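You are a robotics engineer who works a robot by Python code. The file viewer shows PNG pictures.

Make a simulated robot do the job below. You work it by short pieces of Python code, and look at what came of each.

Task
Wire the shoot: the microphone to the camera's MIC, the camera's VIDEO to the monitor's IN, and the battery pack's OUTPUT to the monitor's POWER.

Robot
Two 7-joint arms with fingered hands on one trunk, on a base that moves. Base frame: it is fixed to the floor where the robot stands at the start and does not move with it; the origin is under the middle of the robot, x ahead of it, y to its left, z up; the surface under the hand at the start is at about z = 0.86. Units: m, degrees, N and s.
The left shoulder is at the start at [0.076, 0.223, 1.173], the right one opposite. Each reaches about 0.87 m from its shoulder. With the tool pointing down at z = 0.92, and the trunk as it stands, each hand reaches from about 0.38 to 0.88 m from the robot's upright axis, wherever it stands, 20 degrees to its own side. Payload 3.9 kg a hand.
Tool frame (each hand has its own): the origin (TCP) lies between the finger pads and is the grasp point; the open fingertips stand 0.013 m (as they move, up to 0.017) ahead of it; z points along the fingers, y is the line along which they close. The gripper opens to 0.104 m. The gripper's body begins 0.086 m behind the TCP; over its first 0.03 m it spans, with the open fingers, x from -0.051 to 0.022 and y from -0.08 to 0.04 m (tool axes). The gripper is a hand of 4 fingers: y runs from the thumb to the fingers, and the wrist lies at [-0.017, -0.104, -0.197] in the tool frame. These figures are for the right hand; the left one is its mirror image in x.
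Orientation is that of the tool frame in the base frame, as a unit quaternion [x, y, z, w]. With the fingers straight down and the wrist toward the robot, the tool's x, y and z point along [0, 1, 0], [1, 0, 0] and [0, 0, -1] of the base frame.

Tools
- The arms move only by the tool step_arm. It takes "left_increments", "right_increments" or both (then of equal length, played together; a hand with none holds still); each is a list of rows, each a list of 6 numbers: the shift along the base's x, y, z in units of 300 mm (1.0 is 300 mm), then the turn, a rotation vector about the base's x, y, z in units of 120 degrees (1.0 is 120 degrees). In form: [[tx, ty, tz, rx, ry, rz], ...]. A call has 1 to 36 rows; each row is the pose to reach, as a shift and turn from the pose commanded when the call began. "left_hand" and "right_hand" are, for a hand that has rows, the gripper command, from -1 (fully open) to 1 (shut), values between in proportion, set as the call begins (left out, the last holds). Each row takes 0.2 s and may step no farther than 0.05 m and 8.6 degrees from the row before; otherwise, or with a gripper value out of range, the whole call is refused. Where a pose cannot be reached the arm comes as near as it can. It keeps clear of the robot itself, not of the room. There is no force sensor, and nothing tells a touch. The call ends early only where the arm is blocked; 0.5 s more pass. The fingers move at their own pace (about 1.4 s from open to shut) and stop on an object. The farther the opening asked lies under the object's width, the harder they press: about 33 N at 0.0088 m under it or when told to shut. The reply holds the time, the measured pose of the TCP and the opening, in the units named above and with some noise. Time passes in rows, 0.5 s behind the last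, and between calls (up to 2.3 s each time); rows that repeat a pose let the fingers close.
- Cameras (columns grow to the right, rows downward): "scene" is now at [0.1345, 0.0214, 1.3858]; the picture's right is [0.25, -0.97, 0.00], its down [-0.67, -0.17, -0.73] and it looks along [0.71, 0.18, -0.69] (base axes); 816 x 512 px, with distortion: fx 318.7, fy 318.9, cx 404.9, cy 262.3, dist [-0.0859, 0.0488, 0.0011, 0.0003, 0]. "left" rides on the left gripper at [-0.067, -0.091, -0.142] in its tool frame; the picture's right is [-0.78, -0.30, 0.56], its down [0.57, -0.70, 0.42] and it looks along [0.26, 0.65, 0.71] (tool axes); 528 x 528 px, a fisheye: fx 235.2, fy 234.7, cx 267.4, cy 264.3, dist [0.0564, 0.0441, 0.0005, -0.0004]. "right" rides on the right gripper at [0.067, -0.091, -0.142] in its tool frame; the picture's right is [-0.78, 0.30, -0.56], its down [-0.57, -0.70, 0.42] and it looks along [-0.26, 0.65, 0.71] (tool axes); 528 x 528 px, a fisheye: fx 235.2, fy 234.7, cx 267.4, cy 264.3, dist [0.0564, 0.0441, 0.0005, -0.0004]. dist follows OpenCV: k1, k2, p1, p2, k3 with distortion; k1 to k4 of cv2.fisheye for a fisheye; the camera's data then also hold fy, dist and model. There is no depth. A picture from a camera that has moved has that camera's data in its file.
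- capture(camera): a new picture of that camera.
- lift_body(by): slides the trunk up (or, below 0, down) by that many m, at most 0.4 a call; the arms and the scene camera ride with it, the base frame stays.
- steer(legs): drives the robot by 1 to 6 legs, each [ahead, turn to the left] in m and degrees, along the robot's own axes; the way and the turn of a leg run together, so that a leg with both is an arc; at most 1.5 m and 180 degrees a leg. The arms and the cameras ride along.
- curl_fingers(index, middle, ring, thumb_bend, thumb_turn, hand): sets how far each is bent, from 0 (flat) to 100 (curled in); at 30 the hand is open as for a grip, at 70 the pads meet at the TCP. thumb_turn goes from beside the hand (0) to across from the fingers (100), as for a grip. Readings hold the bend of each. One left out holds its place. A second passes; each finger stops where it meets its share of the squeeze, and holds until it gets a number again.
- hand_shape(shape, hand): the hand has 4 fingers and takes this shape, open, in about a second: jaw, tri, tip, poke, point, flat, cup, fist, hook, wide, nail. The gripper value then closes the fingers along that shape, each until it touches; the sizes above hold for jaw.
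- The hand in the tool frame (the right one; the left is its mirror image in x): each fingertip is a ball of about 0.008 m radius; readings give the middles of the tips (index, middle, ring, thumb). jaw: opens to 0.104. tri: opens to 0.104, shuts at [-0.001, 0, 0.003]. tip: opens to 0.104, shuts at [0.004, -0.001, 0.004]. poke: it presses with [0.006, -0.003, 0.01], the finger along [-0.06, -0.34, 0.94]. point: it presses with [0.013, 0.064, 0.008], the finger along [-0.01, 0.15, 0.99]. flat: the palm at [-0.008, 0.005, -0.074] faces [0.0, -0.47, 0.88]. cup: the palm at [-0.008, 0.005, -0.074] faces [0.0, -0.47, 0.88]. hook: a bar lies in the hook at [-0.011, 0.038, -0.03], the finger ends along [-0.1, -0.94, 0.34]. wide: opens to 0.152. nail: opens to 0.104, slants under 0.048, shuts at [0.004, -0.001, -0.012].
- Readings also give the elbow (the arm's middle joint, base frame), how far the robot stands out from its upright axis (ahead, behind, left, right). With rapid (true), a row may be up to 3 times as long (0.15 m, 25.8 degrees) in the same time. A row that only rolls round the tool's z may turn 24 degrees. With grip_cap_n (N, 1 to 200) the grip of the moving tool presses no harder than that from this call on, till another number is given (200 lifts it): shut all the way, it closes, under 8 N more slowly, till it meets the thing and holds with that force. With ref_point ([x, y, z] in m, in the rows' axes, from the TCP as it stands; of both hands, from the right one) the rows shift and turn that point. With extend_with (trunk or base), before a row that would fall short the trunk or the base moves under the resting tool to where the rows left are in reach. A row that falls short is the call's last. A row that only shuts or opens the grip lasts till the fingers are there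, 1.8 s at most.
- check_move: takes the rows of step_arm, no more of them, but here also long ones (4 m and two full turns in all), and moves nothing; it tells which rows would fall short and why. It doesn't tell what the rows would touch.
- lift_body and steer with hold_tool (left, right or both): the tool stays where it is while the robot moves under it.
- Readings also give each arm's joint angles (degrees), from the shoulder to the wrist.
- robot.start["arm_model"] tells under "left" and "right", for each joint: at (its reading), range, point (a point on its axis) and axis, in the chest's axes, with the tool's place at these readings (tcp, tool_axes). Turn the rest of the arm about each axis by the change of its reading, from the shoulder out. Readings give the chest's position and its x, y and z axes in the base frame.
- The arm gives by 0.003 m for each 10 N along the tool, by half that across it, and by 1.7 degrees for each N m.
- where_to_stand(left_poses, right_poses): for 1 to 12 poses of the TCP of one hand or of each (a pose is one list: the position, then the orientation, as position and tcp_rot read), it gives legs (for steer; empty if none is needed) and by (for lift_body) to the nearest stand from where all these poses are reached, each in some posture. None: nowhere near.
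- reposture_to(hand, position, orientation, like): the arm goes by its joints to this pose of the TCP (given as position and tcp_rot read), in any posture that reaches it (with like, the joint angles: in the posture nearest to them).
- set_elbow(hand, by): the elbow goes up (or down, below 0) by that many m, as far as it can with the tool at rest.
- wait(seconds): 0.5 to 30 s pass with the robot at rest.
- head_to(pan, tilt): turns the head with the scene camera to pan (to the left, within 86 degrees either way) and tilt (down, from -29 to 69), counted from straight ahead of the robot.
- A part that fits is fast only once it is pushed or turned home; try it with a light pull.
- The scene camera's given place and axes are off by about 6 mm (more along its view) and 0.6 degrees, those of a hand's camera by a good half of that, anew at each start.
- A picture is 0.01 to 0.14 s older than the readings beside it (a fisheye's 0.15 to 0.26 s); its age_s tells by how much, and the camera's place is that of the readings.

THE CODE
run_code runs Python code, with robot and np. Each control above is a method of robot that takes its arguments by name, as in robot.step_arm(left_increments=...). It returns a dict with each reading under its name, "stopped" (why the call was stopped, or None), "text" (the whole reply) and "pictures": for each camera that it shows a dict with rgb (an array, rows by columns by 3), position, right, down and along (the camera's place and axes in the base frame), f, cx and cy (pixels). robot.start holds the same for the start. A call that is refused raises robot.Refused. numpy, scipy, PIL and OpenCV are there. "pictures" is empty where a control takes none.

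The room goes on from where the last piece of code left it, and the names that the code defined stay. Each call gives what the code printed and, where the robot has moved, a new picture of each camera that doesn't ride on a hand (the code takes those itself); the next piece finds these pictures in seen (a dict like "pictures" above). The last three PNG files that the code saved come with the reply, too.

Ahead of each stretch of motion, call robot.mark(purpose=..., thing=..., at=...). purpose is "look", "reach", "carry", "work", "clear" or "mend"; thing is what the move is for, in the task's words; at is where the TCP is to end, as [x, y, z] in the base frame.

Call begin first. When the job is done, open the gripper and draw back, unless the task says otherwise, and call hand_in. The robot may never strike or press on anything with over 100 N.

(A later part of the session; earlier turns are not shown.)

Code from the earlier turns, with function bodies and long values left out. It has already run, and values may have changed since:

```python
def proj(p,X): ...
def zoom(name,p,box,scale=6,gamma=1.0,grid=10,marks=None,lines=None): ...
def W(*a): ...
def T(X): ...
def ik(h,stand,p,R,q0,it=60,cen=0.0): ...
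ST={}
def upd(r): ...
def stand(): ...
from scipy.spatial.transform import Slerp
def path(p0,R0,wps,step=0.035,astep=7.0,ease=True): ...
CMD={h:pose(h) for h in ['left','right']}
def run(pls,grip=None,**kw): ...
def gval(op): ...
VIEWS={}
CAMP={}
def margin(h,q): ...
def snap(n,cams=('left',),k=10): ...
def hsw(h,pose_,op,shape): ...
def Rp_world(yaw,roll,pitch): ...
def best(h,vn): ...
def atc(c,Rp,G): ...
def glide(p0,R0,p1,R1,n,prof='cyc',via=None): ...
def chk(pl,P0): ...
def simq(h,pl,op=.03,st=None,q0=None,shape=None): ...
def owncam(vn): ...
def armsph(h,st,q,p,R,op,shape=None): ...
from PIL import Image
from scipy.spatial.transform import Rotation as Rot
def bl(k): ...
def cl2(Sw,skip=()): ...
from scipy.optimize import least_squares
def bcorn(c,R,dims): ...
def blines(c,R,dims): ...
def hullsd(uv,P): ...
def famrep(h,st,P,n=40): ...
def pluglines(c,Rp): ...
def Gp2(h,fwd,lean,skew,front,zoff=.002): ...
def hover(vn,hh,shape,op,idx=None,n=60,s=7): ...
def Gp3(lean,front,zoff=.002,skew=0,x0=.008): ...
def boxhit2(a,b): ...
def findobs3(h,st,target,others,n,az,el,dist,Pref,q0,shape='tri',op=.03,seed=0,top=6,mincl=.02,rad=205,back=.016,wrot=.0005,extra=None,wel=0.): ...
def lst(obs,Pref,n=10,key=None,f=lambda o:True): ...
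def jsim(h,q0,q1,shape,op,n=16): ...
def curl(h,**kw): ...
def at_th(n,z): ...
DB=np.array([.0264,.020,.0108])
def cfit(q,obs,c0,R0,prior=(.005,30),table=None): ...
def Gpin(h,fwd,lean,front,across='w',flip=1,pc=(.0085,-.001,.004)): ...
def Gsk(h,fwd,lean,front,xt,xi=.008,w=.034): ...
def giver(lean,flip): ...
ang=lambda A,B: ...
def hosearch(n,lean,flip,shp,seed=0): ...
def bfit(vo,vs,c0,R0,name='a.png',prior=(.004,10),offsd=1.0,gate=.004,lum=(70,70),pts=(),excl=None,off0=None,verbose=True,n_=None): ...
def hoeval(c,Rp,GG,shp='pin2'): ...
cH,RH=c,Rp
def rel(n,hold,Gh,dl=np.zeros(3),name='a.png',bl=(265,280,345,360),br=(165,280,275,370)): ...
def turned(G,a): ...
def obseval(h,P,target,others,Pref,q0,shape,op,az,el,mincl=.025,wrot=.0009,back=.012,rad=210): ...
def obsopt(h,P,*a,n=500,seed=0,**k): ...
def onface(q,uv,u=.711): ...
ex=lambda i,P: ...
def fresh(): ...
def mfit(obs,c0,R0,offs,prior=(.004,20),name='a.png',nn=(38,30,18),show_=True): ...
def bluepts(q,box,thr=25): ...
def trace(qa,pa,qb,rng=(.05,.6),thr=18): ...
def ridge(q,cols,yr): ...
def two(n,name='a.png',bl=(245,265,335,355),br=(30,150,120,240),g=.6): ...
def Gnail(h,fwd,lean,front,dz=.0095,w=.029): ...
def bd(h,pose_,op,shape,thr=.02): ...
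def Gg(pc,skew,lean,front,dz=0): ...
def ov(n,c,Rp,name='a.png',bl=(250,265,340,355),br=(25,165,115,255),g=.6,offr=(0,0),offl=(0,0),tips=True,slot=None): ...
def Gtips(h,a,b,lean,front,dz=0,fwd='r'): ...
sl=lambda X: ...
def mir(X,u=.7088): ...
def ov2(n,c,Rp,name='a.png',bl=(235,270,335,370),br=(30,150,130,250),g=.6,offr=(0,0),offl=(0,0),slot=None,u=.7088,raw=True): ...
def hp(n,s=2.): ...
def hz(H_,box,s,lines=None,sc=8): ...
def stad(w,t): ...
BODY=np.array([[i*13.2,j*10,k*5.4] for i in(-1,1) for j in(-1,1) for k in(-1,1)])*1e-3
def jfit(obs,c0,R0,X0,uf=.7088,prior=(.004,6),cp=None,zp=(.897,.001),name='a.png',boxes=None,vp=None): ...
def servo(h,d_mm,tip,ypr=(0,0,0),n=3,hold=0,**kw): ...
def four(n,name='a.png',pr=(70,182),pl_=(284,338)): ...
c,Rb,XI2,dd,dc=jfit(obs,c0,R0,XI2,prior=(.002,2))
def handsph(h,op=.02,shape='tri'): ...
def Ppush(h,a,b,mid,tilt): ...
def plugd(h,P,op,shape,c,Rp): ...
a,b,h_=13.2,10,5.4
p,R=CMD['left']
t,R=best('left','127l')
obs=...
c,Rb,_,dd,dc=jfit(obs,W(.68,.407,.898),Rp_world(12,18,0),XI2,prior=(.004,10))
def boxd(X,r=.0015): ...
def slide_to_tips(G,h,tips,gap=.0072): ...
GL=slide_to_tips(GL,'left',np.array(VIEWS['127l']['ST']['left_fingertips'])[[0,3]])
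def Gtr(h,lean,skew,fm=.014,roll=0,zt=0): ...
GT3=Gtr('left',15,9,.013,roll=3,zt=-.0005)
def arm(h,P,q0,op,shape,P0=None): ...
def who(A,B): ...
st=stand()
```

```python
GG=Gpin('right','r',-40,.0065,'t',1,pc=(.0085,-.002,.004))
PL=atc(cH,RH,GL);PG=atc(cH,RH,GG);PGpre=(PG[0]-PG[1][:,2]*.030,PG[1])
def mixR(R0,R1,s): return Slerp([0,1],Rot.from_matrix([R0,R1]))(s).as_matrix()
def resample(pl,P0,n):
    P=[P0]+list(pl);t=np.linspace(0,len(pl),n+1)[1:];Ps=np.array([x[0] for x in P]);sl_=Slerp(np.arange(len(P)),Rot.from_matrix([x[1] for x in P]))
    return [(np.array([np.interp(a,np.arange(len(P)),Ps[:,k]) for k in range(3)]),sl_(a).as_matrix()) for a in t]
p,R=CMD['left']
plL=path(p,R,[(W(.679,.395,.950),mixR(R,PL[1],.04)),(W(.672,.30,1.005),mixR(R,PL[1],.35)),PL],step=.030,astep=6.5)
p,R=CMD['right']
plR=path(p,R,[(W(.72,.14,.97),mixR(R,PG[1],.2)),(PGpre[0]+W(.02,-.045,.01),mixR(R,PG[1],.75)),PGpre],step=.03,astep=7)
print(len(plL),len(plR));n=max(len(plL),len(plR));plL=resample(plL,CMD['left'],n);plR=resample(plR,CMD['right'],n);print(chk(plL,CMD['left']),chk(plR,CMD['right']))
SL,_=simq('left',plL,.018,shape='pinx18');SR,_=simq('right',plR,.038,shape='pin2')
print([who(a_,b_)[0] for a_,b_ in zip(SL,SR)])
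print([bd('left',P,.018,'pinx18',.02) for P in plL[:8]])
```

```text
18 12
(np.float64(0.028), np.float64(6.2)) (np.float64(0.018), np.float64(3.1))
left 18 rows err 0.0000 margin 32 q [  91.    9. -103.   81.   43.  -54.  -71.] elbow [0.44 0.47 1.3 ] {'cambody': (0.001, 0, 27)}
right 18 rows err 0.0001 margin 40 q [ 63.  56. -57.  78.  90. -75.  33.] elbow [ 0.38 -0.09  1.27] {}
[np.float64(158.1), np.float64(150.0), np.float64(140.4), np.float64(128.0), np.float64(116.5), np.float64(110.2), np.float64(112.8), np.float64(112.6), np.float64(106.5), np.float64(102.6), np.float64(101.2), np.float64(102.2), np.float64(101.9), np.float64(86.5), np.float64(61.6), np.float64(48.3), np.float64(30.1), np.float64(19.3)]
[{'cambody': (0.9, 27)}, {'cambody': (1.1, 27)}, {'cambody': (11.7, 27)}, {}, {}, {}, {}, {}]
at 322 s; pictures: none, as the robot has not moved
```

```python
p,R=CMD['left']
plL=path(p,R,[(W(.6835,.398,.950),mixR(R,PL[1],.07)),(W(.675,.30,1.005),mixR(R,PL[1],.38)),PL],step=.030,astep=6.5)
n=len(plL);plR=resample(plR,CMD['right'],n)
print([bd('left',P,.018,'pinx18',.02) for P in plL[:5]],[round(T(P[0]+P[1]@(GL['c']+GL['Rp'][:,0]*.0227))[0],4) for P in plL[:6]],chk(plL,CMD['left']))
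robot.mark(purpose='mend',thing='video plug, to the right hand for a firmer grip',at=list(PL[0]))
run({'left':plL,'right':plR})
print(ST['left_bend'],ST['left_fingertips'],ST['right_bend'],ST['right_fingertips'])
snap('128',('left','right'),5)
Pz=rel('128','left',GL,bl=(245,250,355,360),br=(180,270,300,390))
```

```text
[{'cambody': (2.5, 27)}, {'cambody': (5.4, 27)}, {'cambody': (15.3, 27)}, {}, {}] [np.float64(0.703), np.float64(0.7048), np.float64(0.7054), np.float64(0.7042), np.float64(0.7021), np.float64(0.7002)] (np.float64(0.027), np.float64(6.0))
left t 326.4 uvz [0.6833 0.1117 1.0264] err mm [ 1.   2.9 -0.1] rot err [ 0.17 -0.22 -0.22] open 0.0193 q [88.8, 9.4, -101.5, 81.2, 42.0, -54.5, -72.6] elbow [0.44 0.47 1.29] chest z 1.3047
right t 326.4 uvz [0.7142 0.0932 1.0521] err mm [ 0.3  1.2 -0.4] rot err [-0.1  -0.06  0.16] open 0.0387 q [62.4, 55.5, -55.7, 77.6, 88.6, -75.9, 32.4] elbow [ 0.38 -0.08  1.27] chest z 1.3047
["left joints allow a turn about the tool's z of: [40.0, -90.0]", "right joints allow a turn about the tool's z of: [90.0, -50.0]"]
[60.0, 100.0, 100.0, 67.0, 88.0] [[-0.0079, 0.0169, 0.0063], [0.0106, -0.0069, -0.0557], [0.0303, -0.0094, -0.0606], [-0.018, -0.0165, 0.0026]] [56.0, 0.0, 100.0, 60.0, 94.0] [[0.0092, 0.0259, 0.0037], [-0.0111, 0.1065, -0.0195], [-0.0307, -0.0091, -0.0606], [0.0102, -0.0281, 0.0044]]
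at 326 s; pictures: scene, a.png
```

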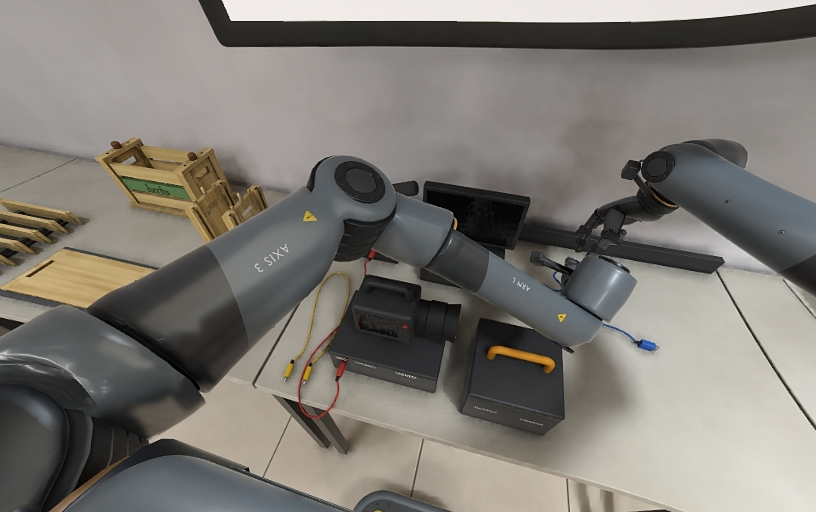

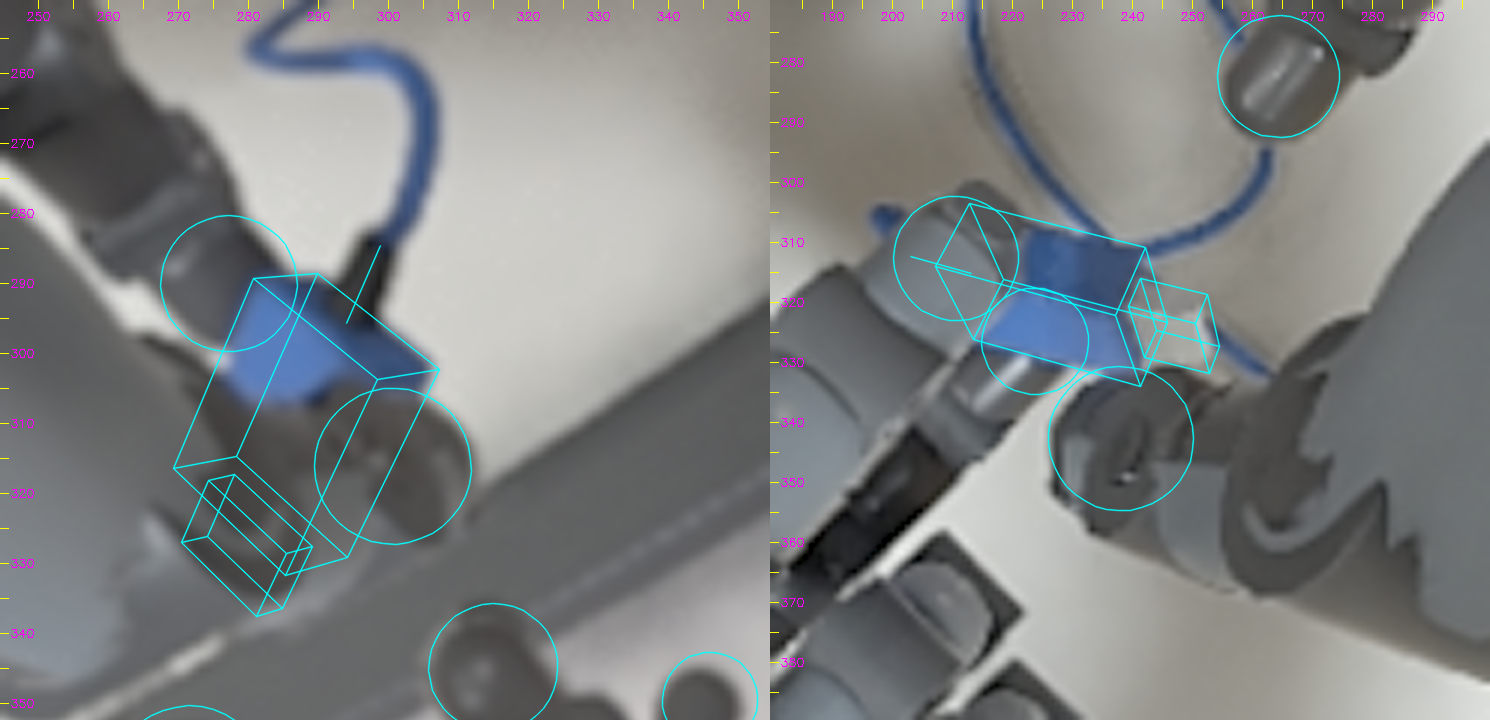

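```python
run({'right':glide(*CMD['right'],*PG,4,'trap')},grip_cap_n=14)
snap('129',('left','right'),5)
Pz=rel('129','left',GL,bl=(250,270,340,360),br=(205,260,295,350))
a=zoom(None,VIEWS['129l'],(250,270,340,360),9,.6,grid=5);b=zoom(None,VIEWS['129r'],(205,260,295,350),9,.6,grid=5);Image.fromarray(np.hstack([a,b])).save('b.png')
tl,Rl=Pz['left'];tr,Rr=Pz['right'];cw,Rw=tl+Rl@GL['c'],Rl@GL['Rp'];print(((np.array(ST['right_fingertips'])[[0,3]]@Rr.T+tr-cw)@Rw*1e3).round(1))
```

```text
right t 327.7 uvz [0.6992 0.0987 1.0261] err mm [-0.5 -0.6 -1.1] rot err [-0.1  -0.06  0.16] open 0.0387 q [60.5, 57.4, -58.3, 82.0, 88.5, -72.1, 34.6] elbow [ 0.37 -0.09  1.26] chest z 1.3012
["right joints allow a turn about the tool's z of: [90.0, -60.0]"]
[[  7.4   0.4 -27.2]
 [  6.3   0.5  26.8]]
at 328 s; pictures: scene, a.png, b.png
```

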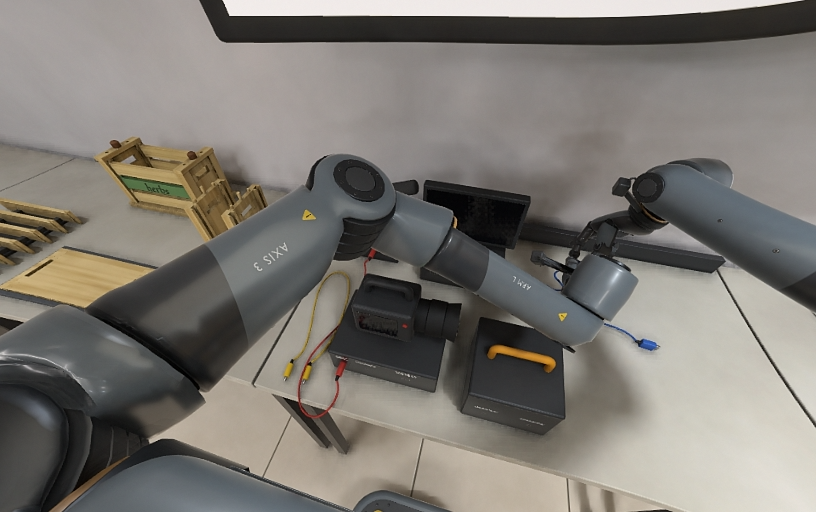

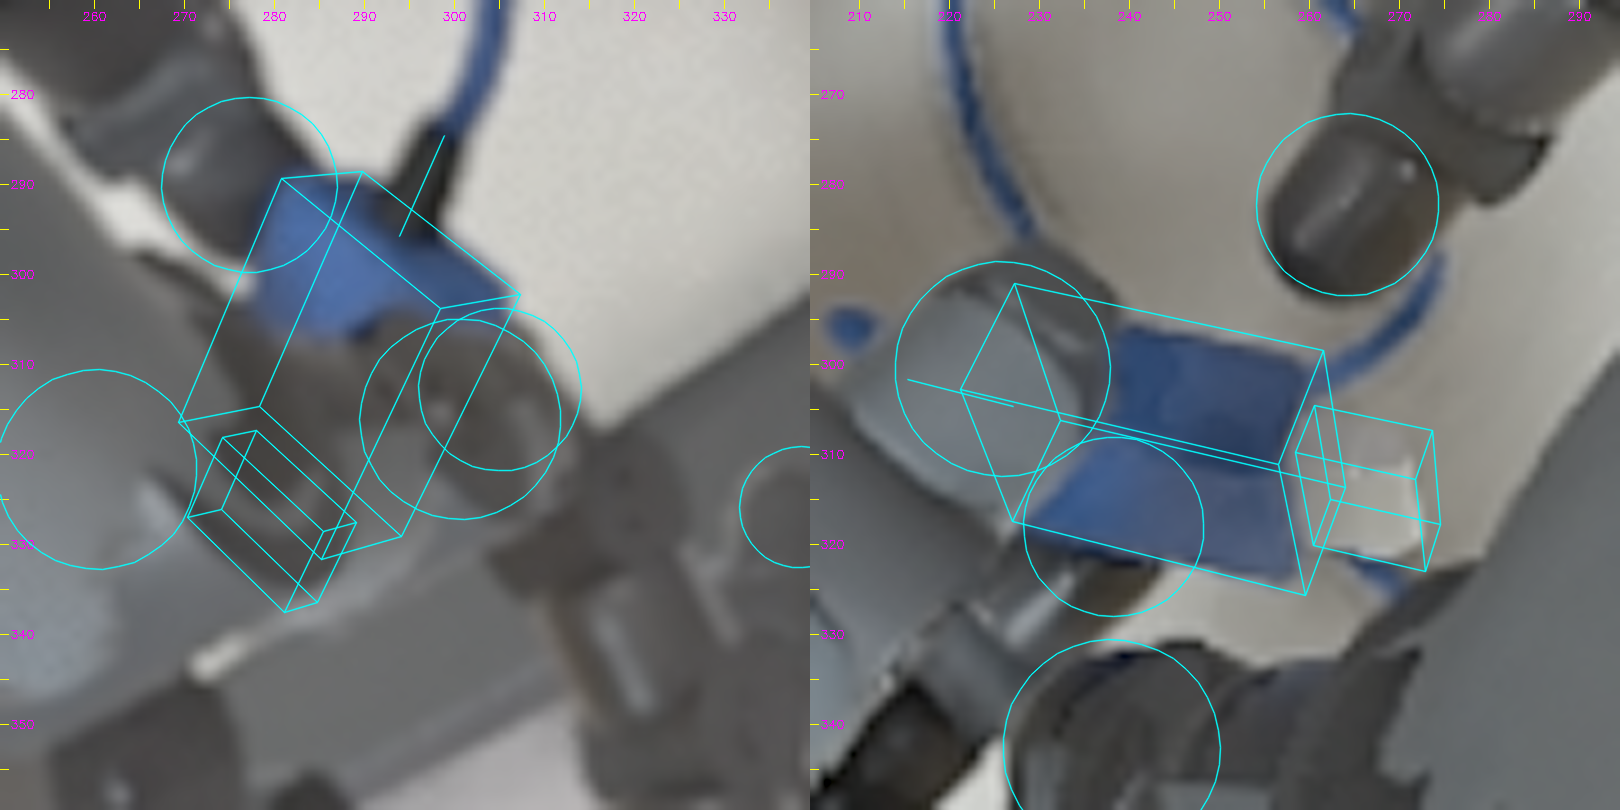

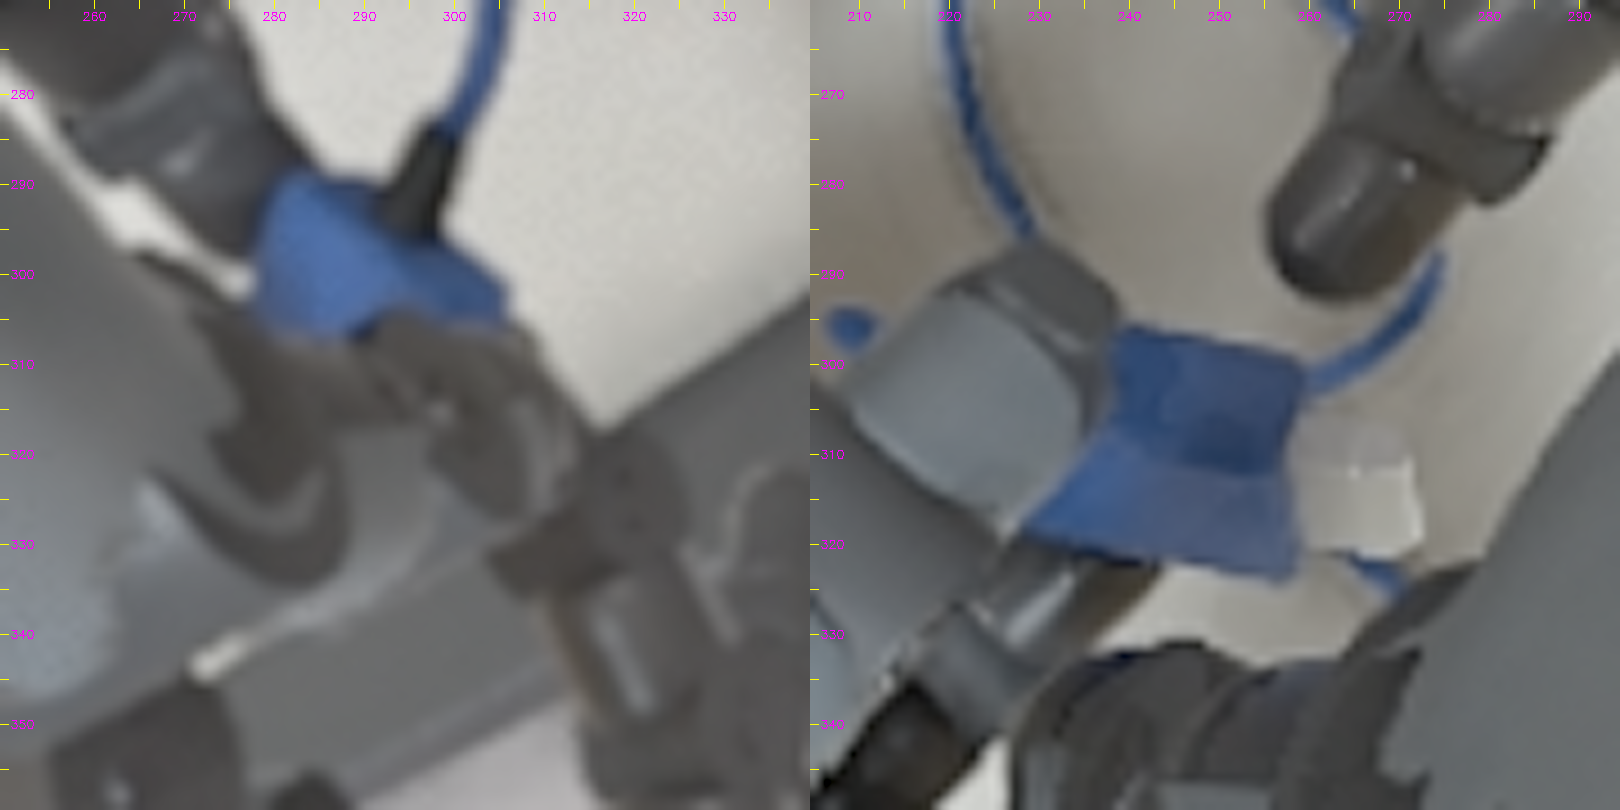

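```python
curl('right',index=71,thumb_bend=68,thumb_turn=94)
snap('130',('left','right'),4)
print(ST['left_bend'],ST['left_fingertips'])
Pz=rel('130','left',GL,bl=(250,270,340,360),br=(205,260,295,350))
```

```text
t 329.0 fingers [65.0, 0.0, 100.0, 48.0, 96.0] [[0.0082, 0.0141, 0.0044], [-0.0111, 0.1065, -0.0195], [-0.0307, -0.0091, -0.0606], [0.0081, -0.0131, 0.0029]] 0.0117 []
[60.0, 100.0, 100.0, 67.0, 88.0] [[-0.0079, 0.0169, 0.0063], [0.0106, -0.0069, -0.0557], [0.0303, -0.0094, -0.0606], [-0.018, -0.0165, 0.0026]]
at 329 s; pictures: scene, a.png
```

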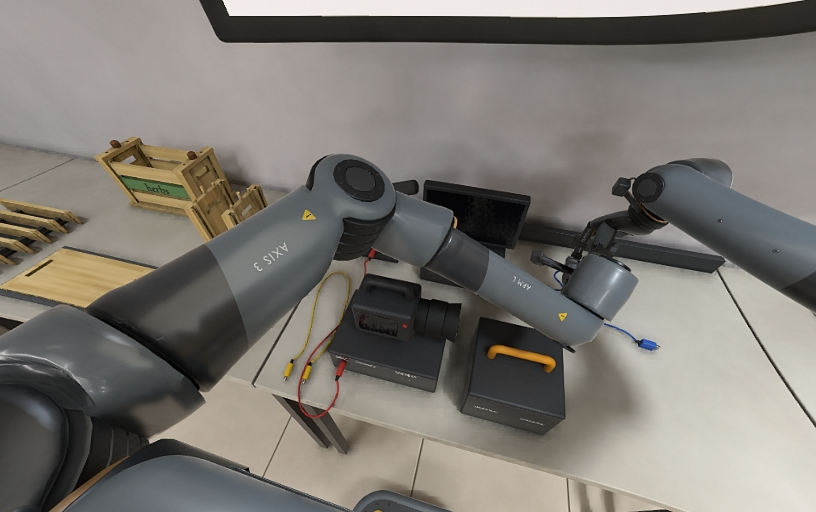

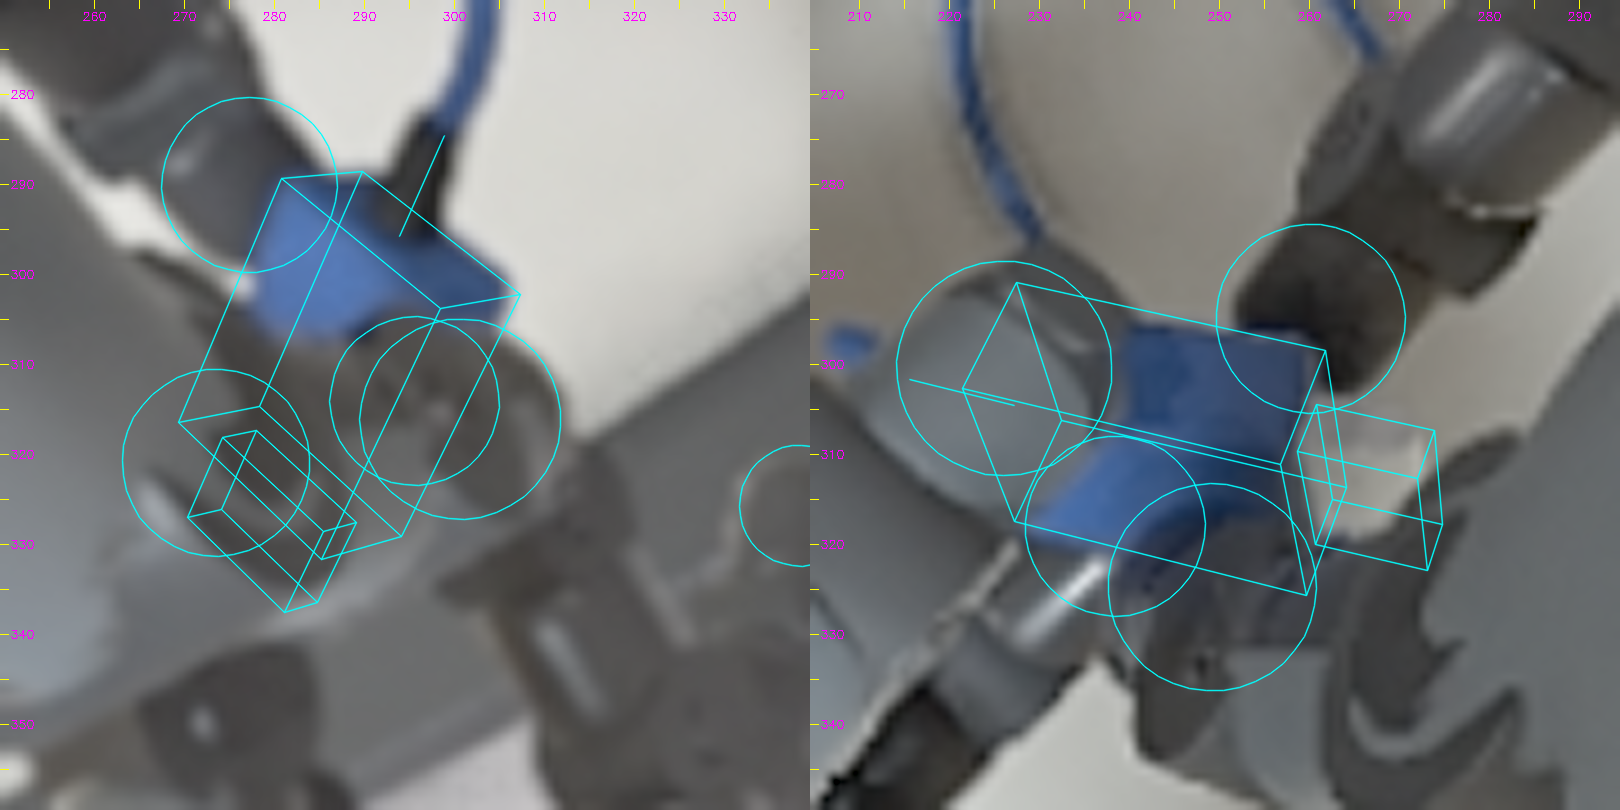

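```python
r=robot.capture(camera='right');print({k:v for k,v in r.items() if k not in('pictures',)})
```

```text
{'stopped': None, 'text': 'taken', 'taken': ''}
at 329 s; pictures: none, as the robot has not moved
```

```python
upd(robot.wait(seconds=0.5));print(ST['time_s'],ST['right_bend'],ST['right_fingertips'],ST['right_opening'],ST['left_bend'],ST['left_fingertips'])
snap('131',('left','right'),3)
Pz=rel('131','left',GL,bl=(250,270,340,360),br=(205,260,295,350))
```

```text
329.5 [64.0, 0.0, 100.0, 67.0, 97.0] [[0.0078, 0.013, 0.0052], [-0.0111, 0.1065, -0.0195], [-0.0307, -0.0091, -0.0606], [0.007, -0.0118, 0.0014]] 0.01 [60.0, 100.0, 100.0, 67.0, 88.0] [[-0.0079, 0.0169, 0.0063], [0.0106, -0.0069, -0.0557], [0.0303, -0.0094, -0.0606], [-0.018, -0.0165, 0.0026]]
at 329 s; pictures: scene, a.png
```

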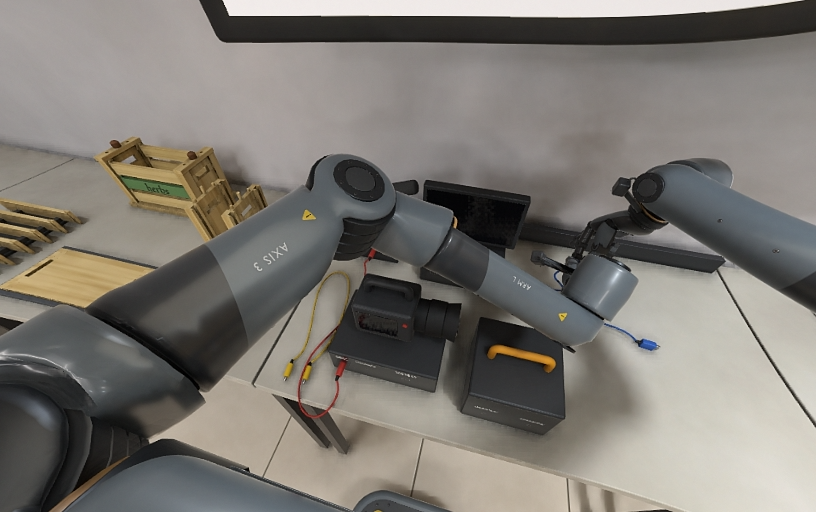

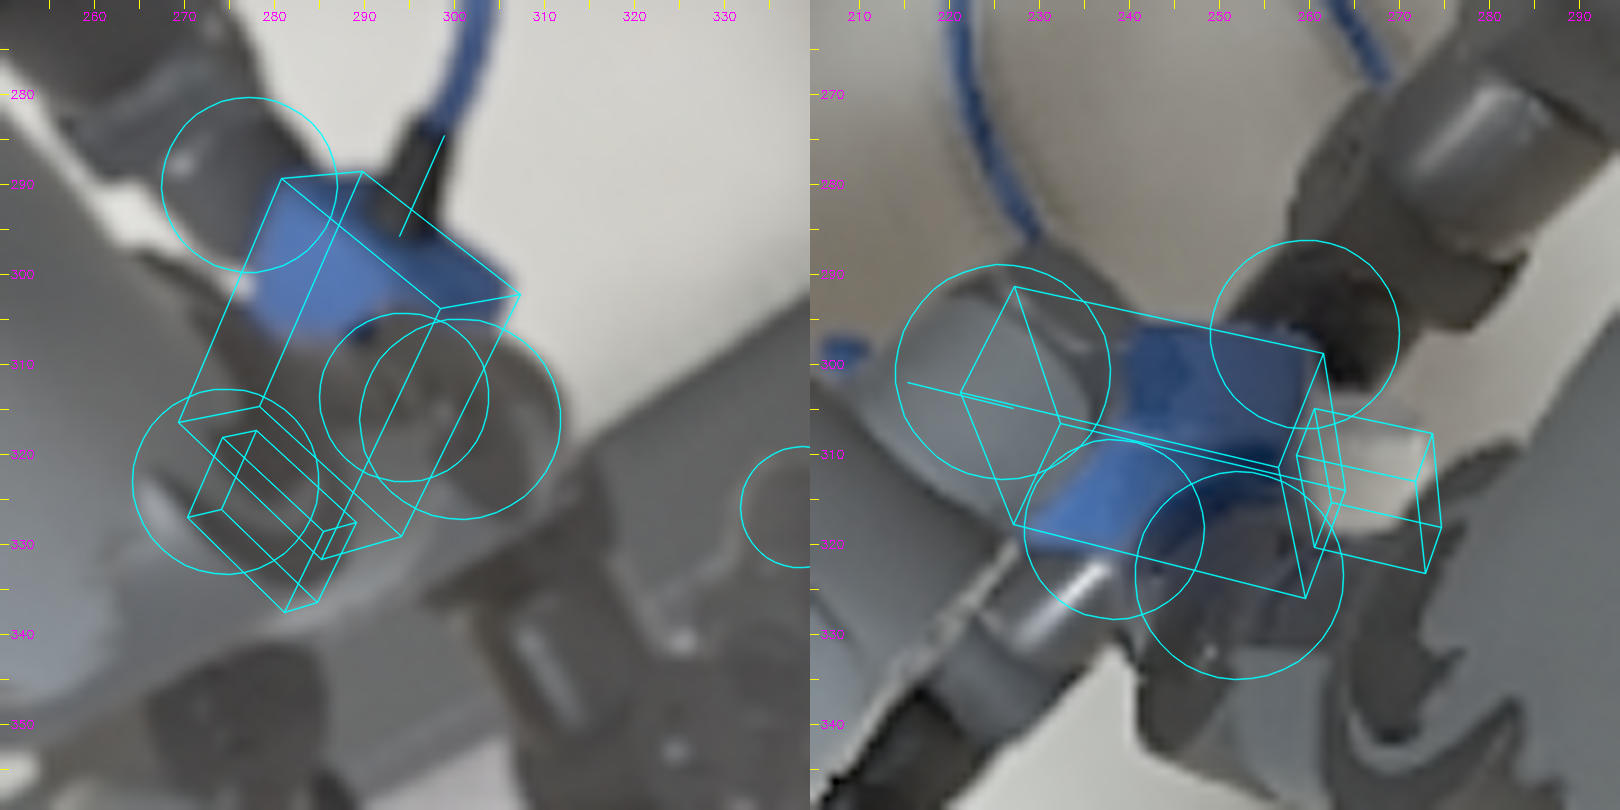

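```python
curl('right',index=62,thumb_bend=63,thumb_turn=93)
p,R=CMD['right'];run({'right':glide(p,R,p-RH[:,0]*.0038-R[:,1]*.0005,R,2,'trap')})
curl('right',index=71,thumb_bend=67,thumb_turn=93)
snap('132',('left','right'),3)
Pz=rel('132','left',GL,bl=(250,270,340,360),br=(205,260,295,350))
```

```text
t 330.4 fingers [62.0, 0.0, 100.0, 54.0, 94.0] [[0.008, 0.0178, 0.0044], [-0.0111, 0.1065, -0.0195], [-0.0307, -0.0091, -0.0606], [0.0099, -0.0188, 0.0025]] 0.0216 []
right t 331.1 uvz [0.6988 0.1017 1.0267] err mm [ 0.7 -1.   0.6] rot err [-0.1  -0.06  0.16] open 0.022 q [60.4, 57.5, -58.3, 82.6, 88.3, -72.0, 35.1] elbow [ 0.37 -0.09  1.26] chest z 1.3012
["right joints allow a turn about the tool's z of: [90.0, -60.0]"]
t 332.2 fingers [66.0, 0.0, 100.0, 48.0, 96.0] [[0.0083, 0.0121, 0.0045], [-0.0111, 0.1065, -0.0195], [-0.0307, -0.0091, -0.0606], [0.0088, -0.0131, 0.0033]] 0.0106 []
at 332 s; pictures: scene, a.png
```

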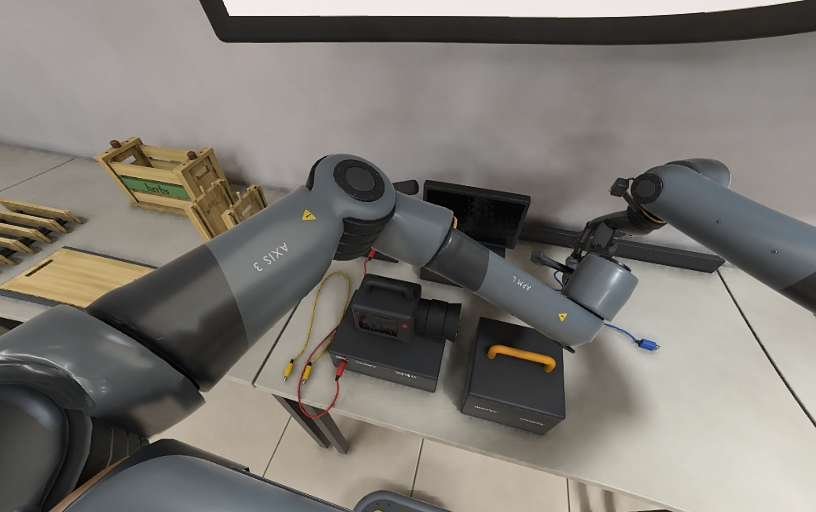

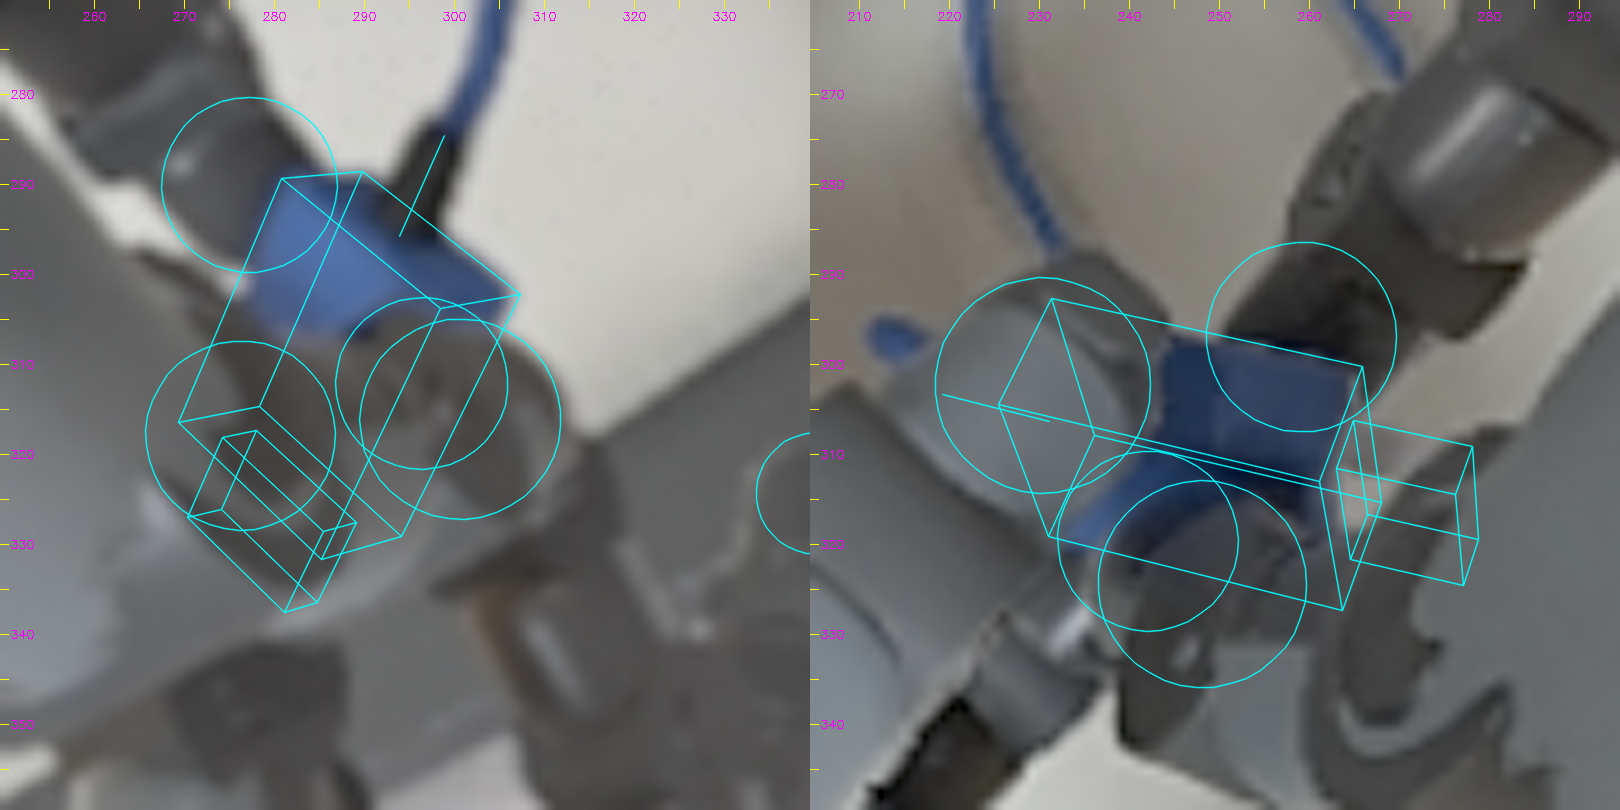

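```python
PR=CMD['right'];AR=hsw('right',PR,.010,'pin2')
print('open in place',who(hsw('left',CMD['left'],.032,'pinx18'),AR))
PT=atc(cH,RH,GT3);p,R=CMD['left']
Ppre=(PT[0]+RH[:,2]*.030-RH[:,0]*.012,PT[1])
pl=path(p,R,[(p+RH[:,2]*.016-RH[:,0]*.007,mixR(R,PT[1],.2)),Ppre],step=.010,astep=5)
print(len(pl),[(who(hsw('left',P,.034,'pinx18'),AR)[0],who(hsw('left',P,.036,'tri'),AR)[0],plugd('left',P,.032,'pinx18',cH,RH)[0]) for P in pl])
# sweep of the middle finger at the last pose
sw=np.array([[.011,y,z,.010] for y,z in((0,-.031),(.002,-.015),(.008,.004),(.026,.004))]);print('sweep',who(np.c_[sw[:,:3]@Ppre[1].T+Ppre[0],sw[:,3]],AR))
print([who(hsw('left',P,.036,'tri'),AR) for P in glide(*Ppre,*PT,5,'trap')])
```

```text
open in place (np.float64(7.4), 5, 5)
7 [(np.float64(8.4), np.float64(-9.5), np.float64(6.5)), (np.float64(10.2), np.float64(-5.6), np.float64(9.6)), (np.float64(16.1), np.float64(0.9), np.float64(13.6)), (np.float64(21.1), np.float64(6.3), np.float64(16.8)), (np.float64(26.2), np.float64(12.1), np.float64(20.2)), (np.float64(28.8), np.float64(15.8), np.float64(22.4)), (np.float64(29.9), np.float64(17.7), np.float64(23.5))]
sweep (np.float64(8.3), 2, 5)
[(np.float64(16.4), 5, 6), (np.float64(13.3), 5, 6), (np.float64(10.4), 5, 5), (np.float64(10.6), 5, 5), (np.float64(10.9), 6, 6)]
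at 332 s; pictures: none, as the robot has not moved
```

```python
robot.mark(purpose='mend',thing='video plug, taken anew with three fingers',at=list(PT[0]))
curl('left',index=56,thumb_bend=59)
print(ST['right_bend'],ST['right_fingertips'],ST['right_opening'])
run({'left':pl[:4]})
run({'left':pl[4:]+[pl[-1]]*2},{'left':gval(.036)})
print(ST['left_shape'],ST['left_bend'],ST['left_fingertips'],ST['right_fingertips'])
snap('133',('left','right'),5)
tr,Rr=best('right','133r');GR_=dict(c=Rr.T@(cH-tr),Rp=Rr.T@RH,tip=.0227,hl=.0132,nose=.0095)
Pz=rel('133','right',GR_,bl=(240,260,350,370),br=(200,265,290,355))
```

```text
t 333.5 fingers [55.0, 100.0, 100.0, 58.0, 87.0] [[-0.0092, 0.0267, 0.0036], [0.0106, -0.0069, -0.0557], [0.0303, -0.0094, -0.0606], [-0.0187, -0.0247, 0.0016]] 0.0385 []
[66.0, 0.0, 100.0, 48.0, 96.0] [[0.0083, 0.0121, 0.0045], [-0.0111, 0.1065, -0.0195], [-0.0307, -0.0091, -0.0606], [0.0088, -0.0144, 0.0024]] 0.0102
left t 334.7 uvz [0.6645 0.1204 1.0311] err mm [ 1.6  0.7 -1.4] rot err [-0.06  0.01  0.16] open 0.0373 q [88.7, 13.4, -97.0, 87.1, 47.8, -56.1, -69.1] elbow [0.45 0.49 1.3 ] chest z 1.3009
["left joints allow a turn about the tool's z of: [50.0, -90.0]"]
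left t 335.8 uvz [0.6612 0.1302 1.0308] err mm [ 1.6  1.1 -2.2] rot err [ 0.02  0.16 -0.05] open 0.0365 q [87.4, 15.8, -93.6, 88.6, 52.8, -55.7, -68.3] elbow [0.45 0.5  1.3 ] chest z 1.3009
["left joints allow a turn about the tool's z of: [60.0, -90.0]"]
tri [56.0, 56.0, 95.0, 56.0, 100.0] [[-0.0083, 0.0262, 0.0042], [0.0112, 0.0257, 0.0036], [0.0296, -0.0079, -0.0536], [-0.0005, -0.0278, 0.0034]] [[0.0083, 0.0121, 0.0045], [-0.0111, 0.1065, -0.0195], [-0.0307, -0.0091, -0.0606], [0.0088, -0.0144, 0.0024]]
at 336 s; pictures: scene, a.png
```

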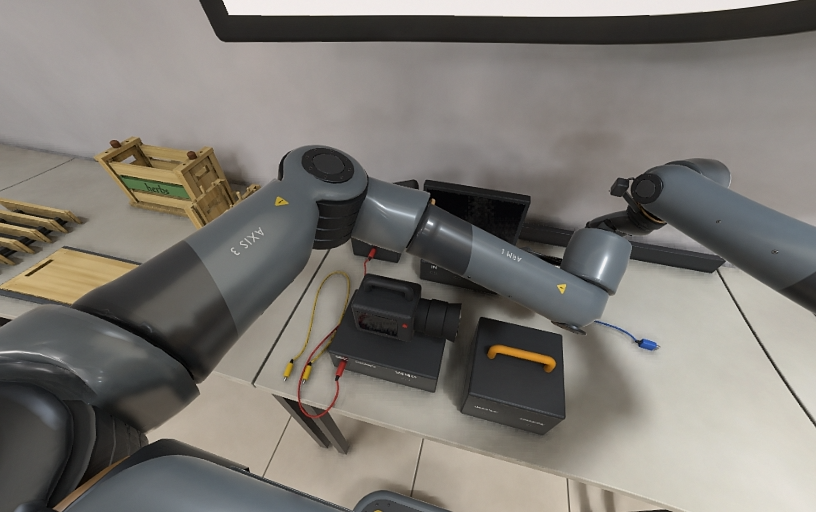

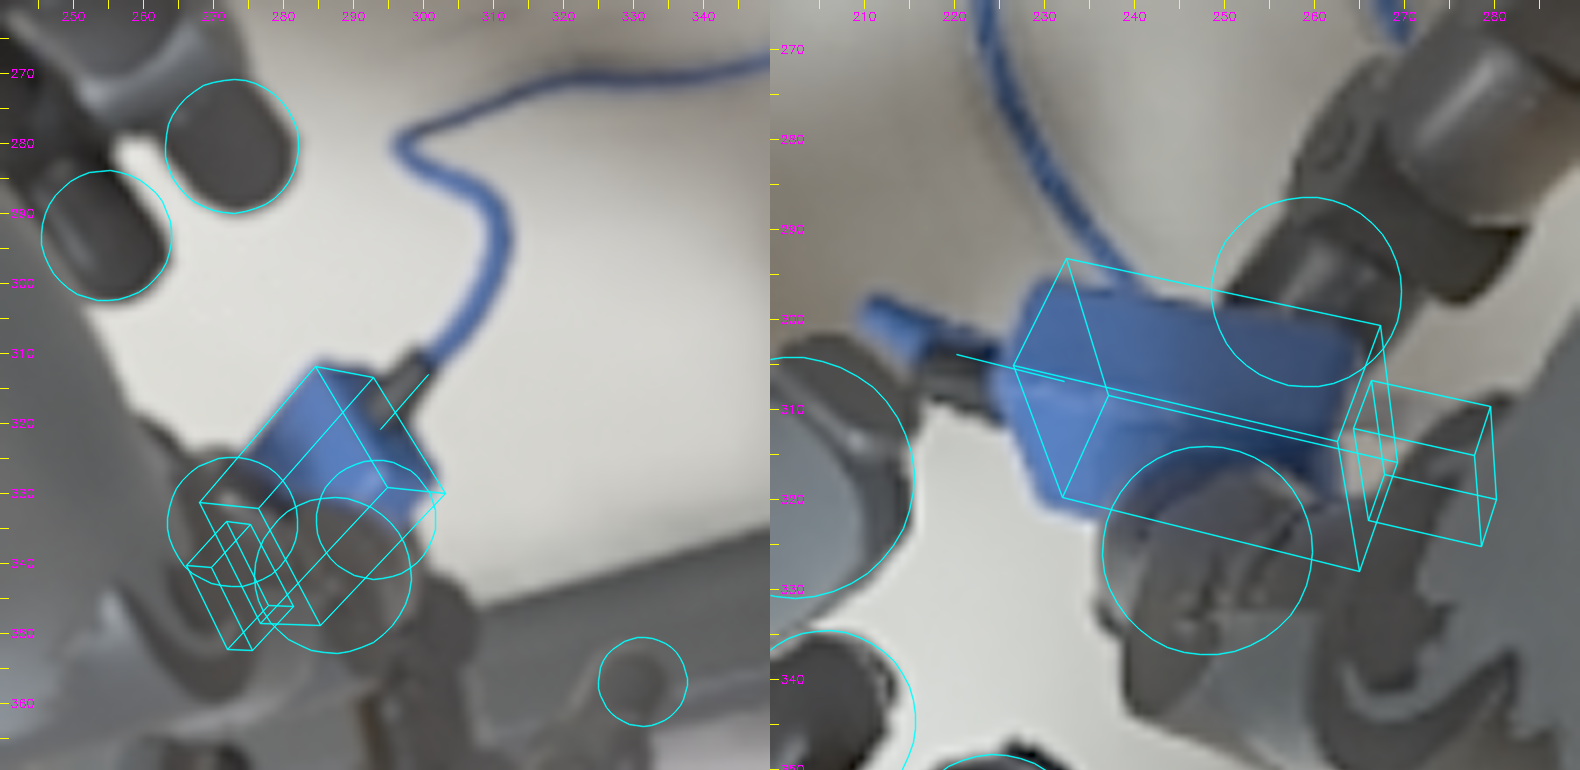

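```python
a_=zoom(None,VIEWS['133l'],(265,295,325,355),13,.6,grid=5);b_=zoom(None,VIEWS['133r'],(205,275,275,335),13,.6,grid=5);Image.fromarray(np.hstack([a_,b_])).save('b.png')
def hfit(n,hold,obs,G0,prior=(.004,8),dsd=.002,contact=True,name='a.png',gap=.0072):
    """plug pose in the holder's tool frame + place of the other hand. obs[h]: list of (kind,data,uv,sd); kind 't': (hand,idx) fingertip centre"""
    oth='left' if hold=='right' else 'right';Pz={h:best(h,n+h[0]) for h in('left','right')};S_=VIEWS[n+'l']['ST'];tips={h:np.array(S_[h+'_fingertips']) for h in Pz};qs={h:owncam(n+h[0]) for h in Pz}
    def m(x): return G0['c']+x[:3],Rot.from_rotvec(np.radians(x[3:6])).as_matrix()@G0['Rp'],{hold:Pz[hold],oth:(Pz[oth][0]+x[6:9],Pz[oth][1])}
    def f(x):
        c,R,Q=m(x);r=[x[:3]/prior[0],x[3:6]/prior[1],x[6:9]/dsd]
        if contact is not False: r.append((boxd((tips[hold][[0,3] if contact is True else contact]-c)@R)-gap)/.0006)
        for h in obs:
            to=lambda hh,X:(np.atleast_2d(X)@Q[hh][1].T+Q[hh][0]-Q[h][0])@Q[h][1];tf=lambda P:to(hold,c+np.atleast_2d(P)@R.T);q=qs[h]
            for k,D,uv,sd in obs[h]:
                uv=np.atleast_2d(np.array(uv,float))
                if k=='p': r.append((proj(q,tf(np.array(D)*1e-3))[0]-uv[0])/sd)
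                elif k=='l':
                    P=proj(q,tf(np.array(D)*1e-3));d=P[1]-P[0];d/=np.linalg.norm(d);r.append((d[0]*(uv-P[0])[:,1]-d[1]*(uv-P[0])[:,0])/sd)
                elif k=='h': r.append(hullsd(proj(q,tf(D)),uv)/sd)
                elif k=='t': r.append((proj(q,to(D[0],tips[D[0]][D[1]]))[0]-uv[0])/sd)
        return np.concatenate(r)
    o=least_squares(f,np.zeros(9),x_scale=[1e-3]*3+[1]*3+[1e-3]*3,loss='soft_l1',f_scale=2);c,R,Q=m(o.x);C=np.sqrt(np.diag(np.linalg.inv(o.jac.T@o.jac)))
    G=dict(G0);G['c']=c;G['Rp']=R
    print('c',(c*1e3).round(1),'moved',(o.x[:3]@R*1e3).round(1),'turned',(o.x[3:6]@R).round(1),'other hand',T(o.x[6:9]*1e3).round(1),'sd',np.r_[C[:3]*1e3,C[3:6],C[6:]*1e3].round(1),'\nres',o.fun[9:].round(1))
    for h in Q: print(h,'tips',(((tips[h]@Q[h][1].T+Q[h][0]-Q[hold][0])@Q[hold][1]-c)@R*1e3)[[0,1,3]].round(1).tolist())
    bx={}
    for h in Q:
        u_,v_=proj(qs[h],((Q[hold][0]+Q[hold][1]@c)-Q[h][0])@Q[h][1])[0].astype(int);bx[h]=(u_-40,v_-40,u_+41,v_+41)
    rel(n,hold,G,o.x[6:9],name,bx['left'],bx['right'])
    return G,o.x[6:9],Q
obs={'left':[('p',(-23.2,0,0),(301,311),.7),('h',BODY,[(283,314.3),(276,321.5),(287,311.7),(291,312.8),(299.3,321),(302,327.5),(299,332.5)],.4),('t',('right',1),(331,357),1.)],
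'right':[('h',BODY,[(230,295.5),(240,296.8),(250,298.8),(262,300.8),(264.3,304),(226,301),(224.3,305),(226.3,314),(229,320.5),(235,322.3)],.4),('p',(-23.2,0,0),(217,305),1.),('l',((-a,b,h_),(a,b,h_)),[(232,308.7),(250,311.5)],.7)]}
GR_,dl,Q=hfit('133','right',obs,GR_)
```

```text
Traceback (most recent call last):
  File "code294", line 30, in <module>
    GR_,dl,Q=hfit('133','right',obs,GR_)
             ~~~~^^^^^^^^^^^^^^^^^^^^^^^
  File "code294", line 19, in hfit
    o=least_squares(f,np.zeros(9),x_scale=[1e-3]*3+[1]*3+[1e-3]*3,loss='soft_l1',f_scale=2);c,R,Q=m(o.x);C=np.sqrt(np.diag(np.linalg.inv(o.jac.T@o.jac)))
  File "code294", line 15, in f
    P=proj(q,tf(np.array(D)*1e-3));d=P[1]-P[0];d/=np.linalg.norm(d);r.append((d[0]*(uv-P[0])[:,1]-d[1]*(uv-P[0])[:,0])/sd)
                ~~~~~~~~^^^
ValueError: setting an array element with a sequence. The requested array has an inhomogeneous shape after 2 dimensions. The detected shape was (2, 3) + inhomogeneous part.
at 336 s; pictures: b.png
```

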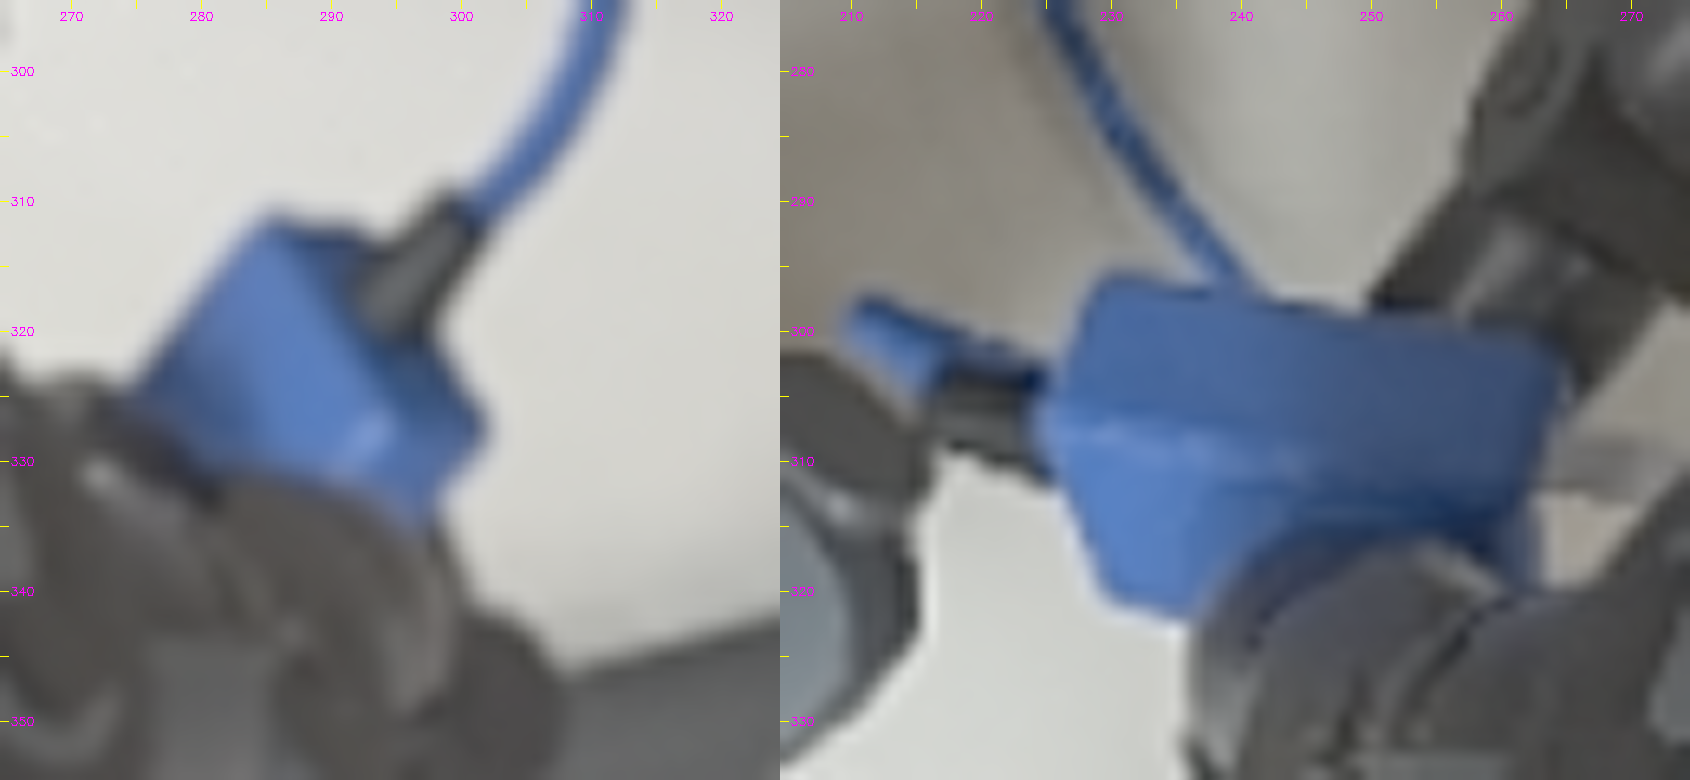

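```python
ETL=((-13.2,10,5.4),(13.2,10,5.4));ETR=((-13.2,-10,5.4),(13.2,-10,5.4));AX=((-13,0,0),(-23,0,0))
obs={'left':[('p',(-23.2,0,0),(301,310.8),.7),('l',AX,[(294.7,318.5)],.4),('h',BODY,[(282.3,313.8),(276,321.8),(287,311.5),(291,312.3),(299.3,322),(302,327.5),(299.3,332)],.4),('t',('right',1),(331,357),1.)],
'right':[('h',BODY,[(231,295.5),(240,297),(250,298.5),(262,300.6),(264.5,305),(226.7,300.5),(224.3,307),(226.3,314),(229,320.3),(235,322.3),(263.2,318)],.4),('p',(-23.2,0,0),(216.5,305.3),1.),('l',ETL,[(230,307.8),(250,311.5)],.7)]}
GR_,dl,Q=hfit('133','right',obs,GR_)
```

```text
c [11.9 -1.7  9.8] moved [-2.8 -2.4 -0.4] turned [ 1.6  5.  -2.4] other hand [-2.3  2.  -0.6] sd [0.3 0.4 0.7 1.  1.1 1.4 0.9 1.4 1.3] 
res [ 1.2  0.8 -1.3  2.  -0.2 -0.1 -0.4 -0.9 -1.7  0.4 -0.2 -1.5 -0.2  1.4
 -0.3 -0.4 -0.  -0.3  0.2 -0.3 -0.4  0.2 -0.8  0.7 -3.3 -0.1  0.7 -0.9
 -0.7]
right tips [[7.2, 1.7, -13.3], [45.2, 6.5, -105.0], [5.8, 4.3, 13.1]]
left tips [[-32.6, -24.3, 25.0], [-14.6, -25.6, 32.3], [-19.5, 28.7, 26.9]]
at 336 s; pictures: a.png
```

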